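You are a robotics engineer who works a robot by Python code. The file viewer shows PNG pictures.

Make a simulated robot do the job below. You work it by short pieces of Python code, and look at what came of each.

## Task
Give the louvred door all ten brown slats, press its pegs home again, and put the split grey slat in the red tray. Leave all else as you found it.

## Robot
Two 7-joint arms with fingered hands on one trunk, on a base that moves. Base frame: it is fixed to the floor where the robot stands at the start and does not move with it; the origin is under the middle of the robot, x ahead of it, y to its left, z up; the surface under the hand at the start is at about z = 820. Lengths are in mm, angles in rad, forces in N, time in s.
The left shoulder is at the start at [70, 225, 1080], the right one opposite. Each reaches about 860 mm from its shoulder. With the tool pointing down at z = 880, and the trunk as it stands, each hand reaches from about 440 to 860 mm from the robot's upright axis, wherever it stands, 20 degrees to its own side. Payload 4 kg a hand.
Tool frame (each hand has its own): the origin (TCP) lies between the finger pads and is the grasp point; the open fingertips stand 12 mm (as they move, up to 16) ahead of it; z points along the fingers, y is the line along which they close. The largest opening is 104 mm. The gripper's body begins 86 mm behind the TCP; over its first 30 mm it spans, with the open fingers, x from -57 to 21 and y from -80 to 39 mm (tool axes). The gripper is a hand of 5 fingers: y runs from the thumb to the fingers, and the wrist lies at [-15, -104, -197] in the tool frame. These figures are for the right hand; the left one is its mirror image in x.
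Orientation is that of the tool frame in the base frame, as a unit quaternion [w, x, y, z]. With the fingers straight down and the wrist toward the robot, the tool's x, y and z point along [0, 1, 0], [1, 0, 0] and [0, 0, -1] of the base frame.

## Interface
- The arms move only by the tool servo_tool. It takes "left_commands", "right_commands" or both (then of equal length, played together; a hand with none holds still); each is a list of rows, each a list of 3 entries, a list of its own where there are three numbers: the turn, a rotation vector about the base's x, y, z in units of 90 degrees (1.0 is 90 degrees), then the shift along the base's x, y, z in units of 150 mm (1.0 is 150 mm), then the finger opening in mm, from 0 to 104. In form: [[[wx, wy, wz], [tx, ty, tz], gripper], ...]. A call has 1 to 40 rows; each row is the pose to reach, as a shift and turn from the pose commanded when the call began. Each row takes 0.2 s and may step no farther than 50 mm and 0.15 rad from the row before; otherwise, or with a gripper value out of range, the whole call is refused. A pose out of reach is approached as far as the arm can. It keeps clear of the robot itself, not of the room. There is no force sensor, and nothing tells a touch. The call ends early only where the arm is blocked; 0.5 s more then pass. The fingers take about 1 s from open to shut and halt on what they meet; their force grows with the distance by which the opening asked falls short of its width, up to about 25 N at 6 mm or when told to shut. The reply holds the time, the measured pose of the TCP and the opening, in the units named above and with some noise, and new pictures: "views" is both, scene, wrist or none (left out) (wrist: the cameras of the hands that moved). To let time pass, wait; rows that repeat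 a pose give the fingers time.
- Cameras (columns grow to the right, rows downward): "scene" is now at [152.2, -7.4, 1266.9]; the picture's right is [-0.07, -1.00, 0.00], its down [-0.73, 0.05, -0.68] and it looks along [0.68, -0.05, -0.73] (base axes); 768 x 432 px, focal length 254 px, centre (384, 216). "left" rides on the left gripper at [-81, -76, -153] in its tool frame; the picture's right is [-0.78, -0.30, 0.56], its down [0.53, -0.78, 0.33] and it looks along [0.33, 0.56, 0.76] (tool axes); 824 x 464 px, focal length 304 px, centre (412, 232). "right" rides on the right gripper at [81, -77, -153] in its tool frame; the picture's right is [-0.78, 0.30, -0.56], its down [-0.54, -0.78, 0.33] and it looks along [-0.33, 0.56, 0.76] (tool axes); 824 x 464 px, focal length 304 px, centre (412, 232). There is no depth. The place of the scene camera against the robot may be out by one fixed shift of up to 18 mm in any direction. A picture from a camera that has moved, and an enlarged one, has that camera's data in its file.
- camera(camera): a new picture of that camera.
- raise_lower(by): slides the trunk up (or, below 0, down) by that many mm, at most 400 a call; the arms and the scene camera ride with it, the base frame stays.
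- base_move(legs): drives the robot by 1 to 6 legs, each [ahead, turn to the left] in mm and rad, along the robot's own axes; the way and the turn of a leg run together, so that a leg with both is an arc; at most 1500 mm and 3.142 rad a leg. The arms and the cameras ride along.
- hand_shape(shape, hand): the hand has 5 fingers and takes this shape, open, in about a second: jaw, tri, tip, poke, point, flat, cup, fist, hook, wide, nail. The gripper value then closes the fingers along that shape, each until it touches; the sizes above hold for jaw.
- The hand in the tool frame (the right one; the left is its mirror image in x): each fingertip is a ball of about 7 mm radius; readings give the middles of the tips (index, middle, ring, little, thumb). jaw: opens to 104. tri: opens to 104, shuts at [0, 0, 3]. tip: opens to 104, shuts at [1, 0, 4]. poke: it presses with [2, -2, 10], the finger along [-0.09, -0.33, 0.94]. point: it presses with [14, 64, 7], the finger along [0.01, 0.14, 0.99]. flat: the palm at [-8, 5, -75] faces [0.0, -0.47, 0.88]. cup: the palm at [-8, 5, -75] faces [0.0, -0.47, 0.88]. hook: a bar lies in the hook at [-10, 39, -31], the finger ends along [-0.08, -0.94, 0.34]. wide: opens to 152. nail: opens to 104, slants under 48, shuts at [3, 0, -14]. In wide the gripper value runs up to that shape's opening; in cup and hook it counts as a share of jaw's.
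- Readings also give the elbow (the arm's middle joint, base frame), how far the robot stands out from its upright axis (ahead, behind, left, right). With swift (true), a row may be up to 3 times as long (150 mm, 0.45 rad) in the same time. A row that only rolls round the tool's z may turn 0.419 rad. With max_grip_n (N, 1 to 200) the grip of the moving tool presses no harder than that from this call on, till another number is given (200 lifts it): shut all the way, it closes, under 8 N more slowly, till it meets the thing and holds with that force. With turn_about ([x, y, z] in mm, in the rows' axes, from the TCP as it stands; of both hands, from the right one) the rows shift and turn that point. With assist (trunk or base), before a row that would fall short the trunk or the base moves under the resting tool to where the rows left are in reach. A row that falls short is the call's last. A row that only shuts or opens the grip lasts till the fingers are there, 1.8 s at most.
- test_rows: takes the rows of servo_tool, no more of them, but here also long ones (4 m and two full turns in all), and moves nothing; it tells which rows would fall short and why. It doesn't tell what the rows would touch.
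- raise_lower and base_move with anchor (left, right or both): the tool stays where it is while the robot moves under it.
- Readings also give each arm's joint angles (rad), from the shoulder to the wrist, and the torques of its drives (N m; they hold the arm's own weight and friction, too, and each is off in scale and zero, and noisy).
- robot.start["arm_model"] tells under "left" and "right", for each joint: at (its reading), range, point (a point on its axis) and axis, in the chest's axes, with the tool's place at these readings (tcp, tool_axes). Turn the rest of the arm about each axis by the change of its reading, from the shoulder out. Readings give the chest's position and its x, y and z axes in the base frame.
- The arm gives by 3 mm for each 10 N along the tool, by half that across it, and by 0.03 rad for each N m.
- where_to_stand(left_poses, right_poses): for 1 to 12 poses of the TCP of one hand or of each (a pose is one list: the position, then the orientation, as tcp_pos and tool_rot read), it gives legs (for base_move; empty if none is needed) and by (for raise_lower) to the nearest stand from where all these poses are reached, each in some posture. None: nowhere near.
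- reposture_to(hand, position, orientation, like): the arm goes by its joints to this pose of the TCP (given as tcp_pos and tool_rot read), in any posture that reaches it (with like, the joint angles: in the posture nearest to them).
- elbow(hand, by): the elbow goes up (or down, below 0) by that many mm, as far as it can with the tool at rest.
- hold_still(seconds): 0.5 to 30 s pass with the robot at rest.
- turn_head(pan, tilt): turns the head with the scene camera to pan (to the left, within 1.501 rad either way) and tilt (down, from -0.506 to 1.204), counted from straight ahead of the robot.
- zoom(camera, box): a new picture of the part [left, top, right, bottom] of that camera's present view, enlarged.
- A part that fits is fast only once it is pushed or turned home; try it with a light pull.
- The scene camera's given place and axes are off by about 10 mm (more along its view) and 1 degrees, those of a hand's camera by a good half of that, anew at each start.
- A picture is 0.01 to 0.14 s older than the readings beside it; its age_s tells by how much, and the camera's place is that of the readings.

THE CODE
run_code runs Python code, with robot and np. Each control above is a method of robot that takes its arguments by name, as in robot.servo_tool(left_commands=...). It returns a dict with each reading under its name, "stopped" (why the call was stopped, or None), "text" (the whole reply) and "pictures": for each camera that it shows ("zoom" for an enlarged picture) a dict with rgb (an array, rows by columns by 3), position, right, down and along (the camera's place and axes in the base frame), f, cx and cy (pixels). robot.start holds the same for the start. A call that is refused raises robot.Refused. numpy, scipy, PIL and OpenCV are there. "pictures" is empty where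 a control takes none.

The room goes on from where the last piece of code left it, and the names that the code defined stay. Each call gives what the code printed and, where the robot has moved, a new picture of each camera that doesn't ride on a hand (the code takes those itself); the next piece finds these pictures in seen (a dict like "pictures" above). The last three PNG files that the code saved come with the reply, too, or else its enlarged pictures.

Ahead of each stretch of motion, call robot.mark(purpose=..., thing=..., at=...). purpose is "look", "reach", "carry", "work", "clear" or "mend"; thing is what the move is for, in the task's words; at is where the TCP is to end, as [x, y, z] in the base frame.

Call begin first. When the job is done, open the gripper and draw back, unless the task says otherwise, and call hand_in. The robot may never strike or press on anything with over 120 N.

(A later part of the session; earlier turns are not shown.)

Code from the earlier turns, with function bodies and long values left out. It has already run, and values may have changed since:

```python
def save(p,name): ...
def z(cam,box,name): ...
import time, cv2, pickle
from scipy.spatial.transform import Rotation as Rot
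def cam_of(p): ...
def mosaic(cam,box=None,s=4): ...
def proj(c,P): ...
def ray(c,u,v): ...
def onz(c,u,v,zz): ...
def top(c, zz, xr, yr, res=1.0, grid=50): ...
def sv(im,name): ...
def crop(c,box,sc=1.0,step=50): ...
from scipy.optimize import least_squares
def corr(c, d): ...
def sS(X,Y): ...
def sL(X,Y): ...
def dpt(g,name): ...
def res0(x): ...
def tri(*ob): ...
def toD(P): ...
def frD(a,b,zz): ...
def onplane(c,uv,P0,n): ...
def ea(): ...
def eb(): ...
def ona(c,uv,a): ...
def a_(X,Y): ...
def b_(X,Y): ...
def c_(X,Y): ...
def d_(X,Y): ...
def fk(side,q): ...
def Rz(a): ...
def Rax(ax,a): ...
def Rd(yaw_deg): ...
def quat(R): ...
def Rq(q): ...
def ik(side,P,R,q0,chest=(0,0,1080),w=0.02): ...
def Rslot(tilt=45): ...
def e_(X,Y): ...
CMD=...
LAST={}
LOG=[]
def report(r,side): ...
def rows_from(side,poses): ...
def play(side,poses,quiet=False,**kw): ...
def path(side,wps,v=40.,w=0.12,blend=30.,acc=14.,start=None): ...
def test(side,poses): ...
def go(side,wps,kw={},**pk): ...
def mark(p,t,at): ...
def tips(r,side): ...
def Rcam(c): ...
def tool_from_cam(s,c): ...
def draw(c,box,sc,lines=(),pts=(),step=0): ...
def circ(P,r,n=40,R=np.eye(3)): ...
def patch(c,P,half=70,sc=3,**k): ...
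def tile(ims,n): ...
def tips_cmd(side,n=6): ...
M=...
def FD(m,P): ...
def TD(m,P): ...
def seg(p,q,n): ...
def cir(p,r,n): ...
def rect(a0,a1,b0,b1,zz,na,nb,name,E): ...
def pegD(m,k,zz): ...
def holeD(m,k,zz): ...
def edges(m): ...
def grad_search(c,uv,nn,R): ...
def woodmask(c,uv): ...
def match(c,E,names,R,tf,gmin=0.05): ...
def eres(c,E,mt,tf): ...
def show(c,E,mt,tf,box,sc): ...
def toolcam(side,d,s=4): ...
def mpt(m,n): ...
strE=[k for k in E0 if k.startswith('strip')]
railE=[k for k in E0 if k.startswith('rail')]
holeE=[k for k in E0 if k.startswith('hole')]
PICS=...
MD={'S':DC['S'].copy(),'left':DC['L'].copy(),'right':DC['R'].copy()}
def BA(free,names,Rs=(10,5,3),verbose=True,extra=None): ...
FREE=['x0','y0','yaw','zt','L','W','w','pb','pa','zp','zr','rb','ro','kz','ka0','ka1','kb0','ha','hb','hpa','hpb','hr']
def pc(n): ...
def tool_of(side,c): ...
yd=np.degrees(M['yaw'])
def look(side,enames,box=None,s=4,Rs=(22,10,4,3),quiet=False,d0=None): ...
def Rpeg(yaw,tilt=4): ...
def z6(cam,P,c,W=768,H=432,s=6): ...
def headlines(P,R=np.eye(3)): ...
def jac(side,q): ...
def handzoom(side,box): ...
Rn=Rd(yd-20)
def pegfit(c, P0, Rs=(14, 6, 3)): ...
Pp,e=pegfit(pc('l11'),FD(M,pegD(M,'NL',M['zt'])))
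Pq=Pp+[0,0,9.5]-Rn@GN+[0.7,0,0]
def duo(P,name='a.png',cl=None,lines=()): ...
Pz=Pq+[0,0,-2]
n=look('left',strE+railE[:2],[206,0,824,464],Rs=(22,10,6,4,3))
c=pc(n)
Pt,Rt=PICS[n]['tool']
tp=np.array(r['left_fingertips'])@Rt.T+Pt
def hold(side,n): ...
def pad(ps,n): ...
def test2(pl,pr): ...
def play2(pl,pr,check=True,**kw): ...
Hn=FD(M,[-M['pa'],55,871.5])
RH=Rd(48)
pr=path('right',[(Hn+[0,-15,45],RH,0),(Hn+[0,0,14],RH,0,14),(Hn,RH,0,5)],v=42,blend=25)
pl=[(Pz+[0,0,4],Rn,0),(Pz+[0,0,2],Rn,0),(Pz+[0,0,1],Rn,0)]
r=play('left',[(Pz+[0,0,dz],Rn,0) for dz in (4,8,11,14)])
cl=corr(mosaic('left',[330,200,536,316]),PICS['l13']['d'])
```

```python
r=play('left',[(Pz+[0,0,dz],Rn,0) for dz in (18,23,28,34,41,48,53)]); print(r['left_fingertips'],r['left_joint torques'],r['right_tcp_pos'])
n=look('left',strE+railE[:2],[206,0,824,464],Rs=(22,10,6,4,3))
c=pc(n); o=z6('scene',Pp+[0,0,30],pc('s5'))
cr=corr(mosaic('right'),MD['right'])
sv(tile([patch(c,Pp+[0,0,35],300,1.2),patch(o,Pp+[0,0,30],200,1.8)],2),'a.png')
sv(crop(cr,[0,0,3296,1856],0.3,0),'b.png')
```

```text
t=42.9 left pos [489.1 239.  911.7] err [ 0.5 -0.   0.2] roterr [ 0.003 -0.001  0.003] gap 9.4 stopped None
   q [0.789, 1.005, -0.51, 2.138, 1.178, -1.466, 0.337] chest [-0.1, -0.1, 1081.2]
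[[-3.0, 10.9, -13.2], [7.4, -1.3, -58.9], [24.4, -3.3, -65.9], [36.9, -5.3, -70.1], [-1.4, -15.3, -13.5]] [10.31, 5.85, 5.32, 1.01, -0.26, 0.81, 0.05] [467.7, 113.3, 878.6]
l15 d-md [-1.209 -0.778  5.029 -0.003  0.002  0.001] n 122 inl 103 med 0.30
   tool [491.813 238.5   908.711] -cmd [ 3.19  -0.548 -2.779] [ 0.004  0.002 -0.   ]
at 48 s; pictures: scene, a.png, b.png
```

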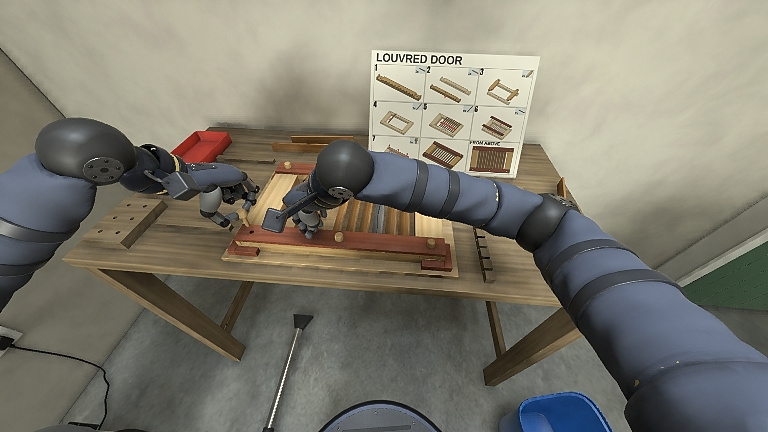

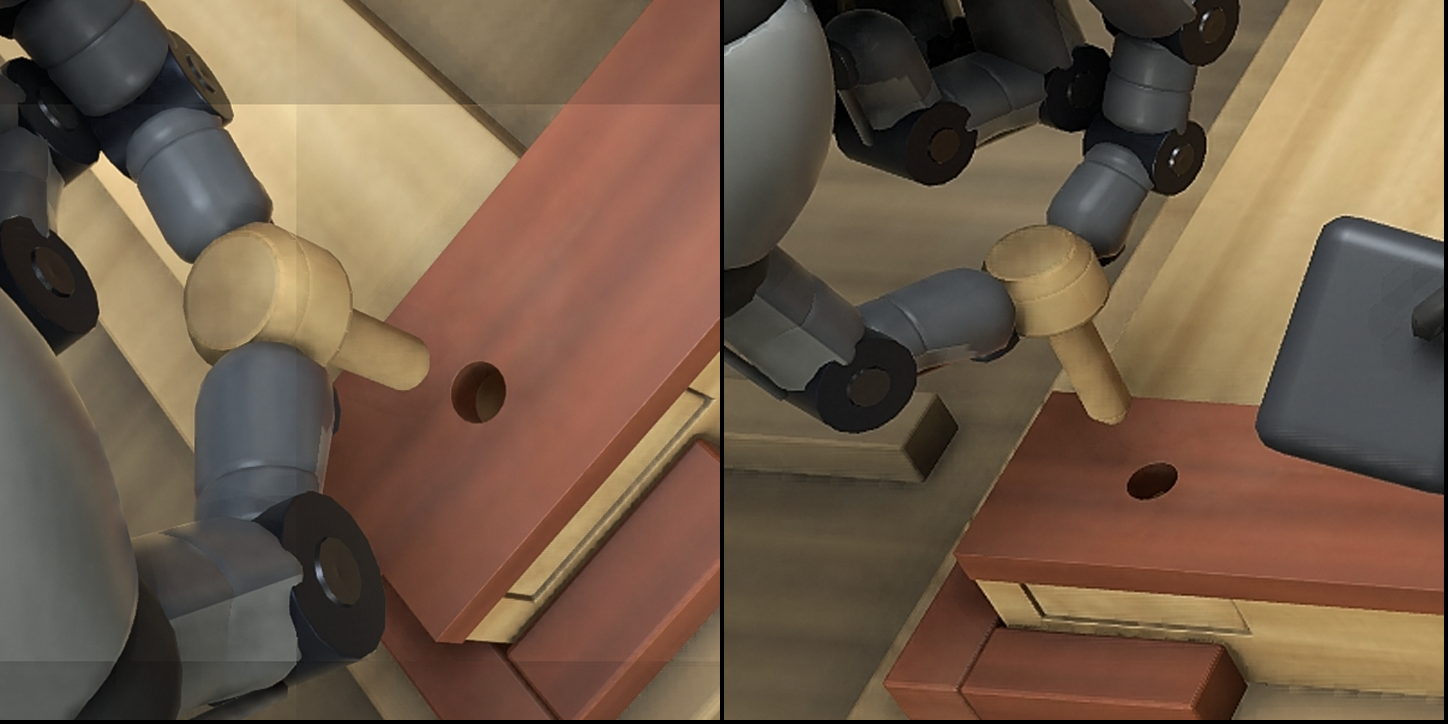

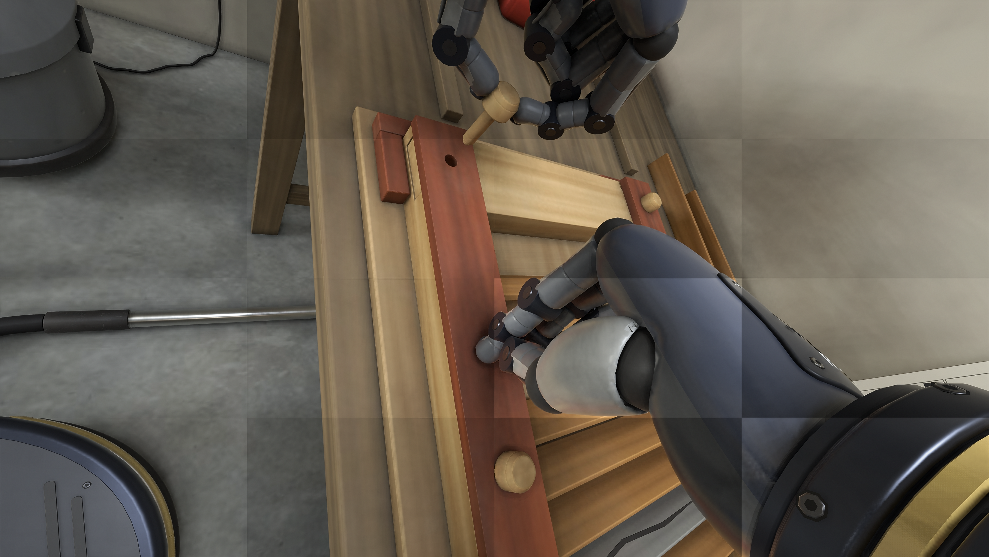

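```python
PG=dict(rh=8.5,hc=9.0,ht=12.7,rt=7.2,rs=3.75,Ls=32.,ch=1.2)
def Raxis(u):
    u=np.asarray(u,float)/np.linalg.norm(u); v=np.cross([0,0,1.],u); s=np.linalg.norm(v)
    if s<1e-9: return np.eye(3) if u[2]>0 else np.diag([1.,-1,-1])
    return Rot.from_rotvec(v/s*np.arctan2(s,u[2])).as_matrix()
def pegrings(g):
    return [[(0.3,g['rh']),(g['hc'],g['rh']),(g['ht'],g['rt'])],[(0,g['rs']),(-g['Ls']+g['ch'],g['rs']),(-g['Ls'],g['rs']-g['ch']*0.8)]]
def ringpts(rings,n=48): return np.concatenate([circ([0,0,h],r,n+1)[:-1] for h,r in rings])
def pegsil(c,P,R,g,shank=True):
    """outline samples as (part,i,j,t)"""
    out=[]; hulls=[]
    for part,rings in enumerate(pegrings(g)[:2 if shank else 1]):
        uv=proj(c,ringpts(rings)@R.T+P); h=cv2.convexHull(uv.astype(np.float32),returnPoints=False)[:,0]; hulls.append(uv[h].astype(np.float32))
        for i,j in zip(h,np.roll(h,-1)):
            Lp=np.linalg.norm(uv[i]-uv[j]); k=max(1,int(Lp/5))
            for t in (np.arange(k)+0.5)/k: out.append((part,i,j,t,uv[i]*(1-t)+uv[j]*t,(uv[j]-uv[i])/Lp))
    res=[]
    for o in out:
        other=[hh for k,hh in enumerate(hulls) if k!=o[0]]
        if o[0]==1 and cv2.pointPolygonTest(other[0],(float(o[4][0]),float(o[4][1])),True)>-3: continue
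        res.append(o)
    return res,hulls
def woodpx(c,uv):
    H,W=c['rgb'].shape[:2]; u=np.clip(uv[:,0].astype(int),0,W-1); v=np.clip(uv[:,1].astype(int),0,H-1); px=c['rgb'][v,u].astype(float)
    return px[:,0]>1.25*px[:,2]
def pegpose(cams,P0,u0,freeg=(),Rs=(16,8,4,3),sp=(3,3,3),su=0.05,shank=True,g=None):
    g=dict(g or PG); R0_=Raxis(u0); x=np.r_[np.zeros(5),[g[k] for k in freeg]]; xi=x.copy()
    def un(x):
        gg=dict(g); gg.update(zip(freeg,x[5:])); return np.asarray(P0)+x[:3],R0_@Rot.from_rotvec([x[3],x[4],0]).as_matrix(),gg
    for Rr in Rs:
        P,R,gg=un(x); ms=[]
        for c in cams:
            S,hulls=pegsil(c,P,R,gg,shank); q=np.array([s[4] for s in S]); t=np.array([s[5] for s in S]); nn=np.stack([-t[:,1],t[:,0]],1)
            cen=np.array([hulls[s[0]].mean(0) for s in S]); nn*=np.sign(((q-cen)*nn).sum(1))[:,None]
            d,gr=grad_search(c,q,nn,Rr); tq=q+nn*d[:,None]
            ok=woodpx(c,tq-nn*4)&(gr>0.03)
            if Rr<=4: ok&=woodpx(c,tq+nn*5)
            ms.append((c,np.array([s[:4] for s in S])[ok],tq[ok],nn[ok]))
        def f(x):
            P,R,gg=un(x); r=[]; pts=[ringpts(rg)@R.T+P for rg in pegrings(gg)]
            for c,S,tq,nn in ms:
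                uv=np.array([proj(c,p) for p in pts]); a=uv[S[:,0].astype(int),S[:,1].astype(int)]; b=uv[S[:,0].astype(int),S[:,2].astype(int)]
                e=((a*(1-S[:,3:4])+b*S[:,3:4]-tq)*nn).sum(1)/max(1,Rr/4); r.append(np.sign(e)*np.sqrt(np.log1p(e**2))*0.7)
            return np.r_[np.concatenate(r),x[:3]/np.array(sp),x[3:5]/su,(x[5:]-xi[5:])/3]
        s=least_squares(f,x,x_scale=np.r_[1,1,1,.03,.03,np.ones(len(freeg))]); x=s.x
    P,R,gg=un(x); e=s.fun[:-len(x)]
    return P,R[:,2],gg,(len(e),float(np.mean(abs(e)<0.6)))
def peglines(P,u,g=None):
    R=Raxis(u); return [circ(np.asarray(P)+R@[0,0,h],r,R=R) for rg in pegrings(g or PG) for h,r in rg]
# camera of the left hand in its tool frame
def ctool(side,c):
    t=toolcam(side,MD[side]); o={k:t[k] for k in('position','right','down','along')}
    for k in('f','cx','cy','rgb'): o[k]=c[k]
    return o
ct=ctool('left',PICS['l15']['c'])
for Ls in (30,33):
    PG['Ls']=Ls
    Pk,uk,gk,q=pegpose([ct],[-2.4,-2.0,-3.5],[0,0,-1],freeg=('Ls','rs'),su=0.015); print(Pk,uk,gk,q)
sv(patch(ct,[-2,-2,6],170,2.4,lines=peglines(Pk,uk,gk)),'a.png')
E=edges(M)
for nm,idx,q,nn in PICS['l15']['mt']: print(nm,len(idx),np.round(np.median(((proj(pc('l15'),FD(M,E[nm][0][idx]))-q)*nn).sum(1)),2),end='; ')
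```

```text
[-3.507 -0.97  -4.157] [-0.026  0.025 -0.999] {'rh': 8.5, 'hc': 9.0, 'ht': 12.7, 'rt': 7.2, 'rs': np.float64(3.796073013875199), 'Ls': np.float64(28.43803201661483), 'ch': 1.2} (86, 0.7674418604651163)
[-3.48  -0.936 -4.134] [-0.028  0.023 -0.999] {'rh': 8.5, 'hc': 9.0, 'ht': 12.7, 'rt': 7.2, 'rs': np.float64(3.7983709758701103), 'Ls': np.float64(28.63237939382997), 'ch': 1.2} (86, 0.7674418604651163)
stripF_n 25 -0.6; stripF_f 25 0.3; stripN_n 31 0.15; stripN_l 4 -2.74; railL_i 25 0.06; railL_o 12 -2.8;
at 48 s; pictures: a.png
```

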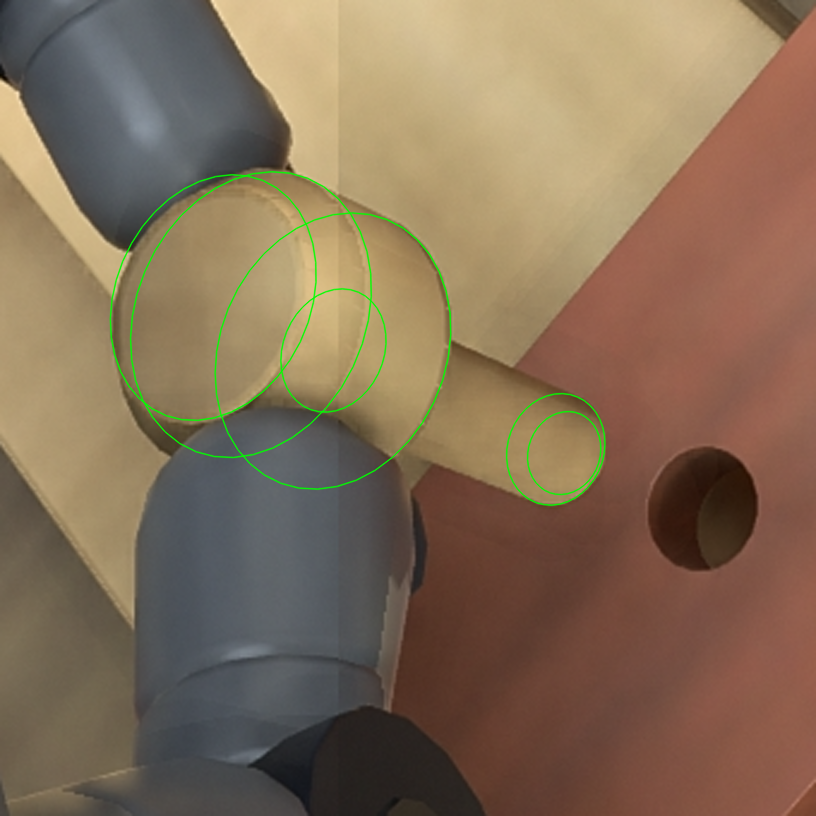

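```python
for k,ns in (('NL',['L0','L1','S0']),('FM',['L0','R0','S0']),('NR',['R0','S0']),('NM',['L1','S0'])):
    Pk,uk,gk,q=pegpose([pc(n) for n in ns],FD(M,pegD(M,k,M['zt'])),[0,0,1],freeg=('rh','hc','ht','rt'),sp=(2,2,0.02),su=0.001,shank=False,Rs=(6,4,3))
    print(k,TD(M,Pk),{a:round(float(gk[a]),2) for a in('rh','hc','ht','rt')},q)
t0=time.time()
c=mosaic('scene',[200,140,480,290],4); c['box']=[800,560,1920,1160]
cc=corr(c,PICS['s5']['d']); E=edges(M)
E['board_n']=seg((-156.5,-238,830),(-156.5,238,830),50)
sv(draw(cc,[860,620,1500,1100],2.2,lines=[FD(M,E[k][0]) for k in strE+railE]),'a.png')
```

```text
NL [-110.485  181.864  865.493] {'rh': 8.96, 'hc': 9.27, 'ht': 11.92, 'rt': 7.35} (157, 0.802547770700637)
FM [110.594  -0.213 865.495] {'rh': 8.77, 'hc': 9.43, 'ht': 11.94, 'rt': 7.2} (175, 0.7428571428571429)
NR [-110.773 -181.748  865.488] {'rh': 8.9, 'hc': 8.36, 'ht': 12.36, 'rt': 7.01} (122, 0.7377049180327869)
NM [-110.473   -0.114  865.492] {'rh': 8.93, 'hc': 9.04, 'ht': 9.36, 'rt': 8.87} (144, 0.7569444444444444)
at 51 s; pictures: a.png
```

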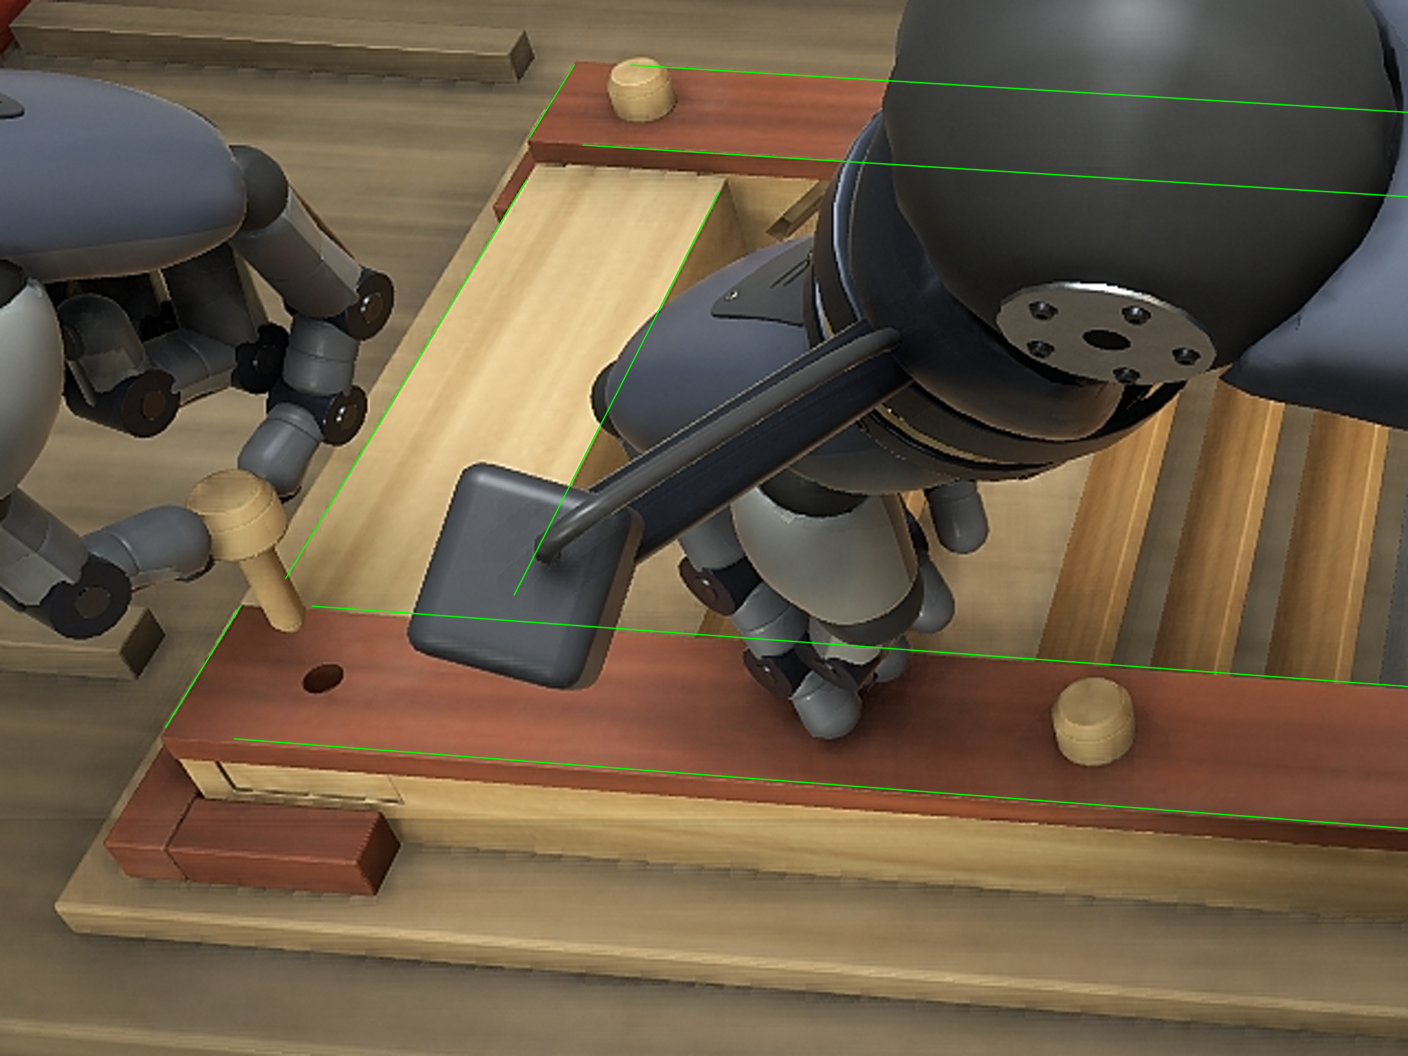

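```python
PG.update(rh=8.95,hc=9.0,ht=12.3,rt=7.25,rs=4.0,Ls=30.)
Pk,uk,gk,q=pegpose([ct],[-3,-1.0,-2.5],[0,0,-1],freeg=('Ls','rs'),su=0.015,sp=(6,6,6)); print(Pk,uk,gk,q)
def fitcam(c,k,enames,Rs=(22,10,6,4,3),E=None,sp=1.5,sr=0.003):
    d=MD[k].copy(); E=E or edges(M); tf=lambda P:FD(M,P); dp=d.copy()
    for R in Rs:
        mt=match(corr(c,d),E,enames,R,tf); sg=max(R/4,1)
        def f(x):
            e=eres(corr(c,x),E,mt,tf)/sg; return np.r_[np.sign(e)*np.sqrt(np.log1p(e**2))*0.5,(x-dp)[:3]/sp,(x-dp)[3:]/sr]
        d=least_squares(f,d,x_scale=[1,1,1,.002,.002,.002]).x
    e=eres(corr(c,d),E,mt,tf); print('fit',k,d-dp,len(e),(abs(e)<1).sum())
    return corr(c,d)
cr0=corr(cr,-MD['right']*0); 
# undo the correction that cr carries
Rr=Rcam(cr)@Rot.from_rotvec(MD['right'][3:]).as_matrix().T
cr0=dict(cr); cr0['right'],cr0['down'],cr0['along']=Rr.T; cr0['position']=cr['position']-Rr@MD['right'][:3]
crf=fitcam(cr0,'right',strE+railE[:2])
Pt,Rt=CMD['left'][0],CMD['left'][1]
Pw,uw,gw,q=pegpose([crf],Pt+Rt@Pk,[0,0,1],freeg=('Ls',),su=0.02,sp=(3,3,3),g=gk,Rs=(25,12,6,3)); print(Rt.T@(Pw-Pt),Rt.T@uw,gw['Ls'],q)
sv(tile([patch(ct,[-2,-2,6],170,1.8,lines=peglines(Pk,uk,gk)),patch(crf,Pw-[0,0,8],130,2.3,lines=peglines(Pw,uw,gw))],2),'a.png')
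```

```text
[-2.024  0.245 -2.152] [-0.018  0.019 -1.   ] {'rh': 8.95, 'hc': 9.0, 'ht': 12.3, 'rt': 7.25, 'rs': np.float64(3.8575463716974845), 'Ls': np.float64(29.410405655294795), 'ch': 1.2} (85, 0.8235294117647058)
fit right [-1.306 -0.553  0.527  0.003 -0.     0.002] 128 123
[-0.485 -0.    -1.449] [-0.003  0.042 -0.999] 28.871173919089816 (114, 0.8070175438596491)
at 51 s; pictures: a.png
```

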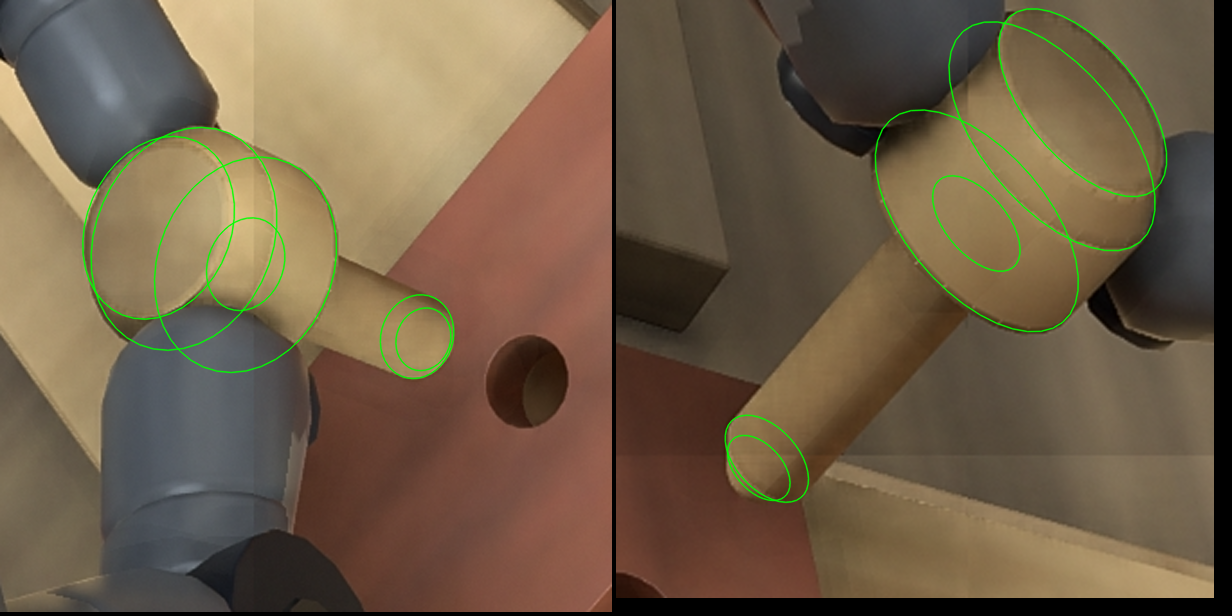

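```python
def pegrings(g):
    return [[(0.3,g['rh']),(g['hc'],g['rh']),(g['ht'],g['rt'])],[(0,g['rs']),(-g['Ls']+g['ch'],g['rs']),(-g['Ls'],g['rtip'])]]
PG.update(rs=3.85,Ls=30.3,ch=2.6,rtip=2.3)
Pw,uw,gw,q=pegpose([crf],Pw,uw,freeg=('Ls','ch','rtip'),su=0.02,sp=(3,3,3),Rs=(8,4,3)); print(Rt.T@(Pw-Pt),Rt.T@uw,gw,q)
PG.update({k:float(gw[k]) for k in('Ls','ch','rtip')})
Pk,uk,gk,q=pegpose([ct],Pk,[0,0,-1],su=0.03,sp=(6,6,6),Rs=(8,4,3)); print(Pk,uk,q)
tipk=Pk-uk*PG['Ls']; print('tip in tool',tipk)
RB=Rd(yd+45)
Hh=FD(M,holeD(M,'fr',M['kz'])); Tb=Hh+[0,0,8]-RB@tipk; print(Tb)
Hn2=FD(M,[-M['pa'],-126,871.5])
pl=path('left',[(CMD['left'][0]*.6+Tb*.4+[0,0,22],Rd(yd+8),0),(Tb+[0,0,18],RB,0),(Tb,RB,0,10)],v=40,blend=30)
pr=path('right',[(Hn+[0,0,32],RH,0),(Hn2+[0,0,32],RH,0),(Hn2+[0,0,16],RH,0,12)],v=30,blend=12)
mark('carry','near left peg',Tb-[0,0,28])
r=play2(pl,pr); print(r['left_fingertips'],r['left_joint torques'])
blkE=['blk_n','blk_f','blk_r','blk_l']+holeE
n=look('left',blkE+strE,[206,0,824,464],Rs=(22,10,6,4,3))
sv(show(pc(n),edges(M),PICS[n]['mt'],lambda P:FD(M,P),[824,0,3296,1856],0.5),'a.png')
```

```text
[-0.783 -0.09  -1.613] [ 0.005  0.046 -0.999] {'rh': 8.95, 'hc': 9.0, 'ht': 12.3, 'rt': 7.25, 'rs': 3.85, 'Ls': np.float64(30.23970536996913), 'ch': np.float64(3.1485462134565485), 'rtip': np.float64(1.7706585062080307)} (117, 0.8547008547008547)
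[-1.969  0.327 -1.846] [-0.003  0.038 -0.999] (85, 0.8588235294117647)
tip in tool [-1.888 -0.815 28.372]
[597.646 527.49  877.726]
t=54.9 left pos [597.5 527.2 879.1] err [-0.1 -0.3  1.4] roterr [-0.002 -0.004 -0.004] gap 10.4 stopped None
   q [0.834, 1.037, -0.48, 1.466, 0.707, -1.452, 0.738] chest [-0.3, 1.0, 1079.4]
t=54.9 right pos [441.9 -66.3 886.4] err [ 0.1  0.6 -1.1] roterr [ 0.003  0.001 -0.002] gap 0.0 stopped None
   q [1.141, 0.752, -1.072, 2.218, -2.025, 1.34, -2.63] chest [-0.3, 1.0, 1079.4]
[[-4.3, 10.6, -13.6], [8.1, -1.8, -60.1], [24.4, -3.3, -65.9], [36.9, -5.3, -70.1], [-2.4, -15.4, -14.0]] [12.16, 9.53, 5.83, 2.85, -0.41, 0.5, 0.08]
l16 d-md [ 0.049 -1.253  0.202  0.    -0.001 -0.001] n 86 inl 55 med 0.53
   tool [600.094 527.339 878.631] -cmd [ 2.448 -0.151  0.904] [-0.001 -0.004 -0.007]
at 56 s; pictures: scene, a.png
```

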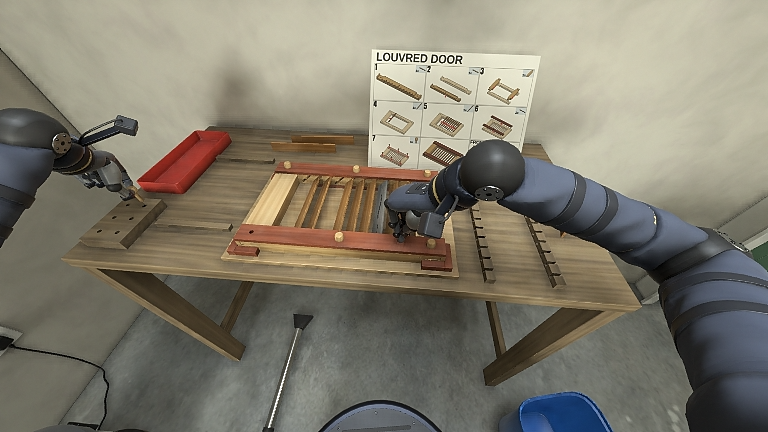

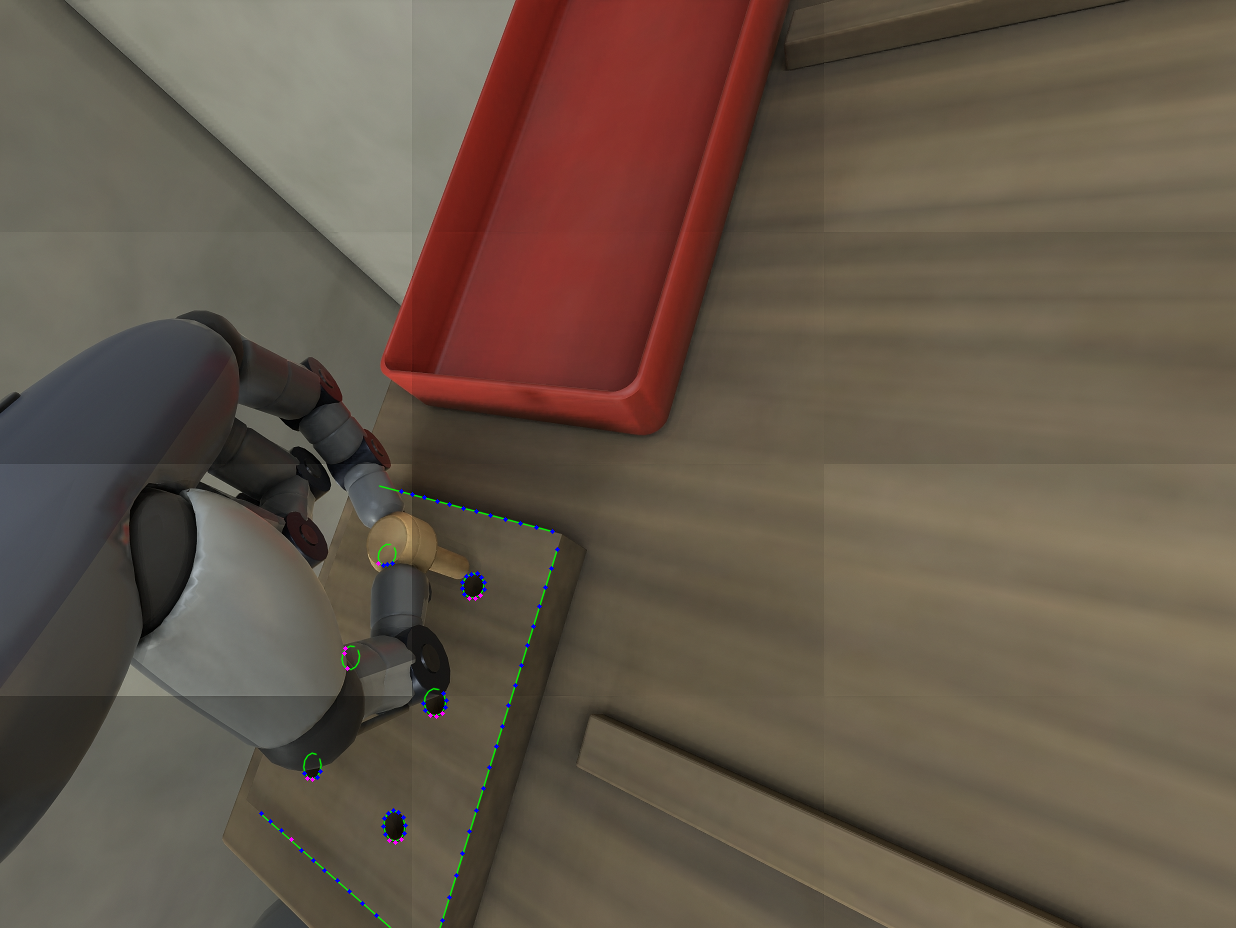

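```python
print(TD(M,onz(pc('l16'),824+248*2,797*2,M['kz'])),TD(M,onz(pc('l16'),824+327*2,575*2,M['kz'])))
PICS['l16']['e']=['blk_n','blk_f','blk_r','hole_fr','hole_nr']
PICS['l1']['e']=strE+railE[:2]
BA(FREE,['S0','S1','L0','L1','R0','l1','l16'],Rs=(4,3))
def holefit(c,P0,r0=4.2,Rs=(8,4,3),freer=True):
    P=np.array(P0,float); r=r0
    for R in Rs:
        t=np.linspace(0,2*np.pi,36,endpoint=False); D=np.stack([np.cos(t),np.sin(t),0*t],1)
        uv=proj(c,P+r*D); tt=np.roll(uv,-1,0)-np.roll(uv,1,0); tt/=np.linalg.norm(tt,axis=1)[:,None]; nn=np.stack([-tt[:,1],tt[:,0]],1)
        nn*=np.sign(((uv-uv.mean(0))*nn).sum(1))[:,None]
        d,g=grad_search(c,uv,nn,R); q=uv+nn*d[:,None]; ok=g>0.05
        f=lambda x:np.r_[((proj(c,P+[x[0],x[1],0]+(r+x[2])*D)-q)*nn).sum(1)[ok],(r+x[2]-r0)*(3 if freer else 50)]
        s=least_squares(f,[0,0,0],loss='cauchy',f_scale=0.7); P=P+[s.x[0],s.x[1],0]; r+=s.x[2]
    return P,r,float(np.mean(abs(s.fun)<1))
def peg_in_tool(n,P0=(-2,0.3,-2),u0=(0,0.02,-1),Rs=(16,8,4,3),sp=(4,4,4)):
    ct=ctool('left',PICS[n]['c']); Pk,uk,gk,q=pegpose([ct],P0,u0,su=0.04,sp=sp,Rs=Rs); return Pk,uk,q
n='l16'; PICS[n]['tool']=tool_of('left',pc(n)); Pt,Rt=PICS[n]['tool']
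Pk,uk,q=peg_in_tool(n); tipk=Pk-uk*PG['Ls']; tipw=Pt+Rt@tipk
Hh,hr,hq=holefit(pc(n),FD(M,holeD(M,'fr',M['kz'])))
print(Pk,uk,q,'tip-hole',tipw-Hh,hr,hq,'axis',Rt@uk,'tool-cmd',Pt-CMD['left'][0])
cs5=corr(cam_of(robot.camera(camera='scene')['pictures']['scene']),MD['S']); cs5['cx']=1536;cs5['cy']=864;cs5['f']=1014.5
o=z6('scene',Hh,cs5)
ln=peglines(Pt+Rt@Pk,Rt@uk)+[circ(Hh,hr)]
sv(tile([patch(pc(n),Hh+[0,0,16],150,2,lines=ln),patch(o,Hh+[0,0,12],100,3,lines=ln)],2),'a.png')
```

```text
[-144.114  547.63   841.354] [-55.739 548.914 841.354]
x0=568.7(1.1) y0=42.0(0.6) yaw=-0.1421(0.0) zt=866.0(1.3) L=210.7(0.6) W=130.4(0.4) w=40.1(0.1) pb=181.3(0.6) pa=110.4(0.4) zp=878.5(1.3) zr=857.4(1.4) rb=152.8(0.5) ro=210.6(0.7) kz=841.9(1.4) ka0=-145.4(0.6) ka1=-15.0(0.4) kb0=456.8(1.4) ha=-80.2(0.4) hb=502.0(1.5) hpa=40.2(0.2) hpb=40.2(0.3) hr=4.3(0.1)
S [ 1.606  4.773 -9.495 -0.003  0.    -0.017]
left [ 1.671  5.033  4.444 -0.011 -0.003  0.007]
right [-1.134 -5.978 -2.472 -0.009 -0.001 -0.002]
S0 [ 0.075 -0.023 -0.023 -0.    -0.    -0.   ] 381 med 0.16
S1 [-0.052  0.092 -0.114 -0.     0.    -0.   ] 442 med 0.12
L0 [ 0.75  -0.161  0.616  0.     0.     0.002] 305 med 0.18
L1 [ 0.276  0.766 -0.608 -0.001 -0.    -0.001] 161 med 0.17
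R0 [ 0.084 -0.861 -0.39  -0.001  0.    -0.   ] 155 med 0.15
l1 [ 0.408 -0.382 -0.16  -0.     0.001 -0.   ] 145 med 0.16
l16 [-0.106 -0.467  0.086 -0.    -0.    -0.001] 66 med 0.30
[-3.564 -0.123 -3.229] [ 0.005  0.01  -1.   ] (84, 0.7857142857142857) tip-hole [ 4.033 -0.762  9.555] 4.379361005190498 0.972972972972973 axis [0.001 0.011 1.   ] tool-cmd [ 1.63  -0.208  0.75 ]
at 58 s; pictures: a.png
```

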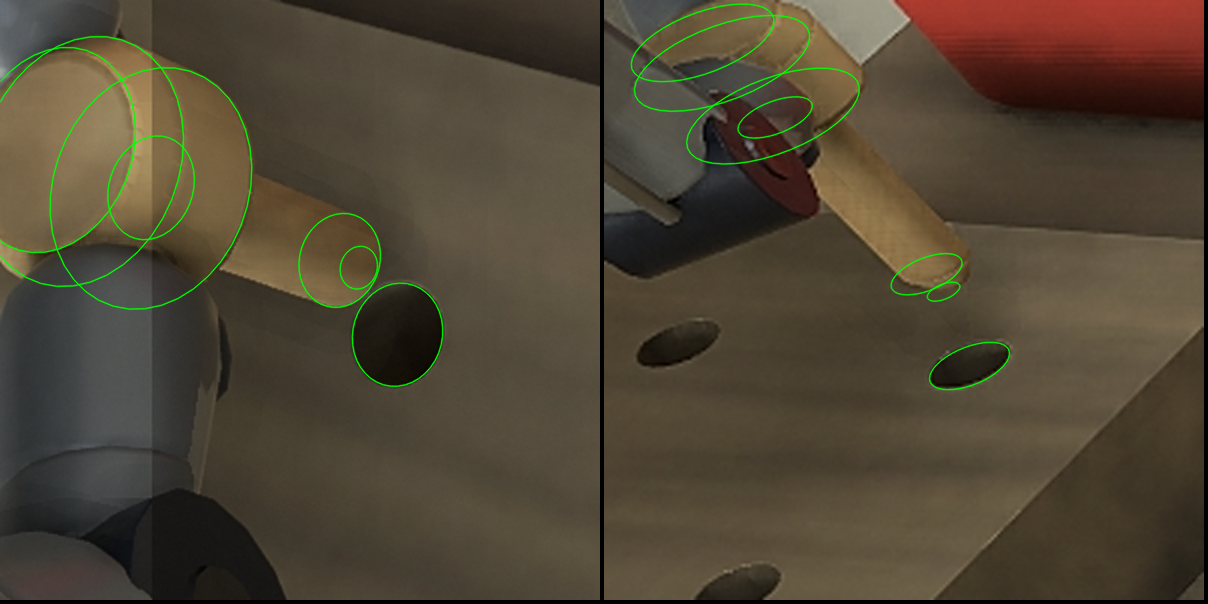

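```python
def scene_zoom(P):
    c=corr(cam_of(robot.camera(camera='scene')['pictures']['scene']),MD['S']); return z6('scene',P,c)
def align(c,Ptrue,Pseen):
    o=dict(c); d=proj(c,Pseen)-proj(c,Ptrue); o['cx']=c['cx']+d[0]; o['cy']=c['cy']+d[1]; return o
def peg_vs_hole(n,Hh,P0=None,u0=None,extra=(),hr=4.3,name='a.png',use_scene=True):
    c=pc(n); Pt,Rt=PICS[n]['tool']
    Hh,r_,hq=holefit(c,Hh,hr); cams=[c]
    if use_scene:
        o=scene_zoom(Hh+[0,0,15]); Hs,r2,hq2=holefit(o,Hh,r_,Rs=(5,3),freer=False); o=align(o,Hh,Hs); cams.append(o)
    cams+=list(extra)
    P0=np.array([-3,0,-2.8]) if P0 is None else P0; u0=np.array([0,0.01,-1]) if u0 is None else u0
    Pw,uw,_,q=pegpose([c],Pt+Rt@P0,Rt@u0,su=0.04,sp=(3,3,3))
    if len(cams)>1: Pw,uw,_,q=pegpose(cams,Pw,uw,su=0.04,sp=(3,3,3),Rs=(7,5,4,3))
    tipw=Pw-uw*PG['Ls']; Pk=Rt.T@(Pw-Pt); uk=Rt.T@uw
    print('tip-hole',tipw-Hh,'axis',uw,'in tool',Pk,uk,q,'hole r %.2f q %.2f'%(r_,hq),('scene q %.2f'%hq2,Hs-Hh) if use_scene else '')
    ln=peglines(Pw,uw)+[circ(Hh,r_)]
    ims=[]
    for cc in cams:
        ppm=cc['f']/((Hh-cc['position'])@cc['along']); half=30*ppm if cc is not c else 26*ppm
        ims.append(patch(cc,Hh*.4+Pw*.6,half,230/half,lines=ln))
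    sv(tile(ims,len(ims)),name)
    return dict(H=Hh,tip=tipw,u=uw,P=Pw,Pk=Pk,uk=uk)
V=peg_vs_hole('l16',Hh)
```

```text
tip-hole [ 3.881 -1.942 11.542] axis [-0.005  0.     1.   ] in tool [-4.554 -1.288 -5.217] [ 0.    -0.002 -1.   ] (151, 0.8079470198675497) hole r 4.38 q 0.95 ('scene q 1.00', array([0.198, 0.211, 0.   ]))
at 61 s; pictures: a.png
```

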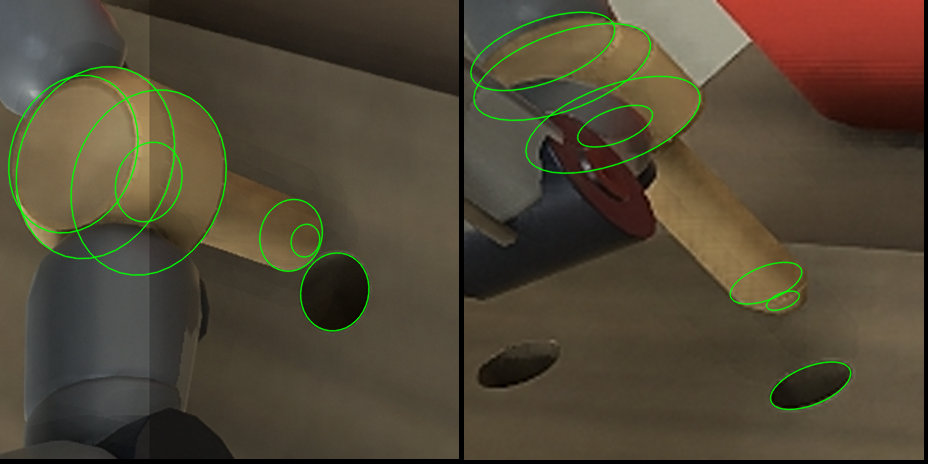

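```python
o=scene_zoom(V['H']+[0,0,15]); Hs,_,_=holefit(o,V['H'],4.38,Rs=(5,3),freer=False); o=align(o,V['H'],Hs)
Pw,uw,gw,q=pegpose([pc('l16'),o],V['P'],V['u'],freeg=('rh','rs','Ls','ch','rtip','ht','rt','hc'),su=0.04,Rs=(5,4,3)); print(Pw-V['P'],uw,{k:round(float(v),2) for k,v in gw.items()},q)
d=V['H']-V['tip']; P0=CMD['left'][0].copy(); dxy=np.array([d[0],d[1],0]); zh=P0[2]+d[2]  # TCP height with the tip at the hole's mouth
ps=[(P0+dxy*0.7+[0,0,-3],RB,0)]+[(np.r_[(P0+dxy)[:2],zh+dz],RB,0) for dz in (5,2,-1,-5,-10,-14)]
r=play('left',ps); print(r['left_fingertips'],r['left_joint torques'])
o=scene_zoom(V['H']+[0,0,15]); sv(tile([handzoom('left',[345,235,482,312]),patch(o,V['H']+[0,0,12],77,3)],2),'a.png')
```

```text
[0.003 0.062 0.013] [-0.003  0.015  1.   ] {'rh': 8.97, 'hc': 8.95, 'ht': 10.89, 'rt': 7.76, 'rs': 3.8, 'Ls': 30.45, 'ch': 3.79, 'rtip': 1.39} (153, 0.869281045751634)
t=65.7 left pos [593.9 529.6 853.9] err [0.1 0.2 1.7] roterr [-0.002 -0.004 -0.004] gap 10.3 stopped None
   q [0.763, 1.047, -0.475, 1.473, 0.702, -1.395, 0.763] chest [-0.3, 1.0, 1079.4]
[[-3.8, 10.6, -12.2], [7.8, -1.5, -59.0], [24.4, -3.3, -65.9], [36.9, -5.3, -70.1], [-3.3, -15.6, -14.5]] [11.84, 9.59, 6.1, 2.76, -0.48, 0.64, 0.06]
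at 66 s; pictures: scene, a.png
```

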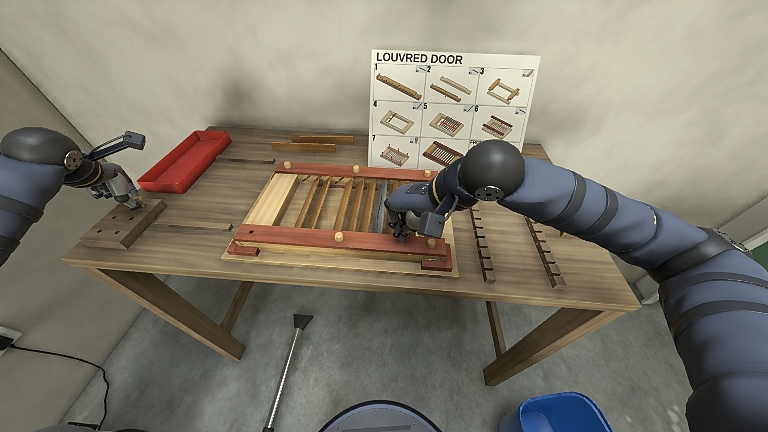

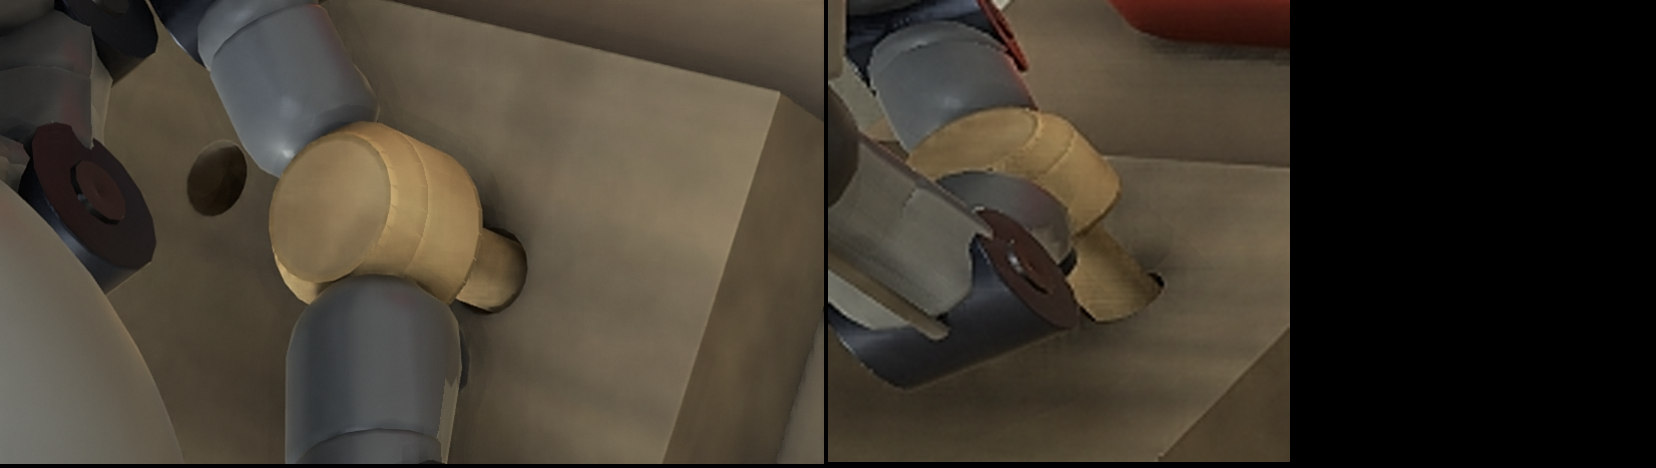

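```python
PG.update(rh=8.95,rs=3.8,Ls=30.4,ch=3.7,rtip=1.5,ht=12.0,rt=7.3)
Pc=CMD['left'][0].copy()
r=play('left',[(Pc-[0,0,dz],RB,0) for dz in (4,7)]); print(r['left_fingertips'],r['left_joint torques'])
mark('clear','near left peg',Pc+[0,0,30])
r=play('left',[(CMD['left'][0],RB,28)]); print(r['left_fingertips'],r['left_joint torques'])
o=scene_zoom(V['H']+[0,0,15]); sv(tile([handzoom('left',[345,235,482,312]),patch(o,V['H']+[0,0,12],77,3,lines=[circ(V['H']+[0,0,h],8.95) for h in (6,10)])],2),'a.png')
```

```text
t=68.7 left pos [594.7 528.6 846.3] err [ 0.9 -0.8  1.1] roterr [-0.004 -0.003 -0.004] gap 10.5 stopped None
   q [0.749, 1.045, -0.476, 1.473, 0.696, -1.382, 0.768] chest [-0.3, 1.0, 1079.4]
[[-3.7, 10.5, -13.7], [7.8, -1.5, -59.0], [24.4, -3.3, -65.9], [36.9, -5.3, -70.1], [-2.8, -14.8, -14.3]] [11.69, 9.87, 5.83, 2.57, -0.52, 0.65, 0.08]
t=70.3 left pos [594.9 528.5 846.6] err [ 1.1 -0.9  1.4] roterr [-0.002 -0.004 -0.004] gap 29.1 stopped None
   q [0.75, 1.045, -0.476, 1.473, 0.696, -1.382, 0.768] chest [-0.3, 1.0, 1079.4]
[[-1.9, 21.6, -13.7], [9.1, -3.8, -47.7], [25.3, -8.2, -57.5], [35.4, -9.4, -63.9], [-2.0, -21.5, -15.3]] [11.84, 10.14, 5.81, 2.84, -0.5, 0.55, 0.07]
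at 71 s; pictures: scene, a.png
```

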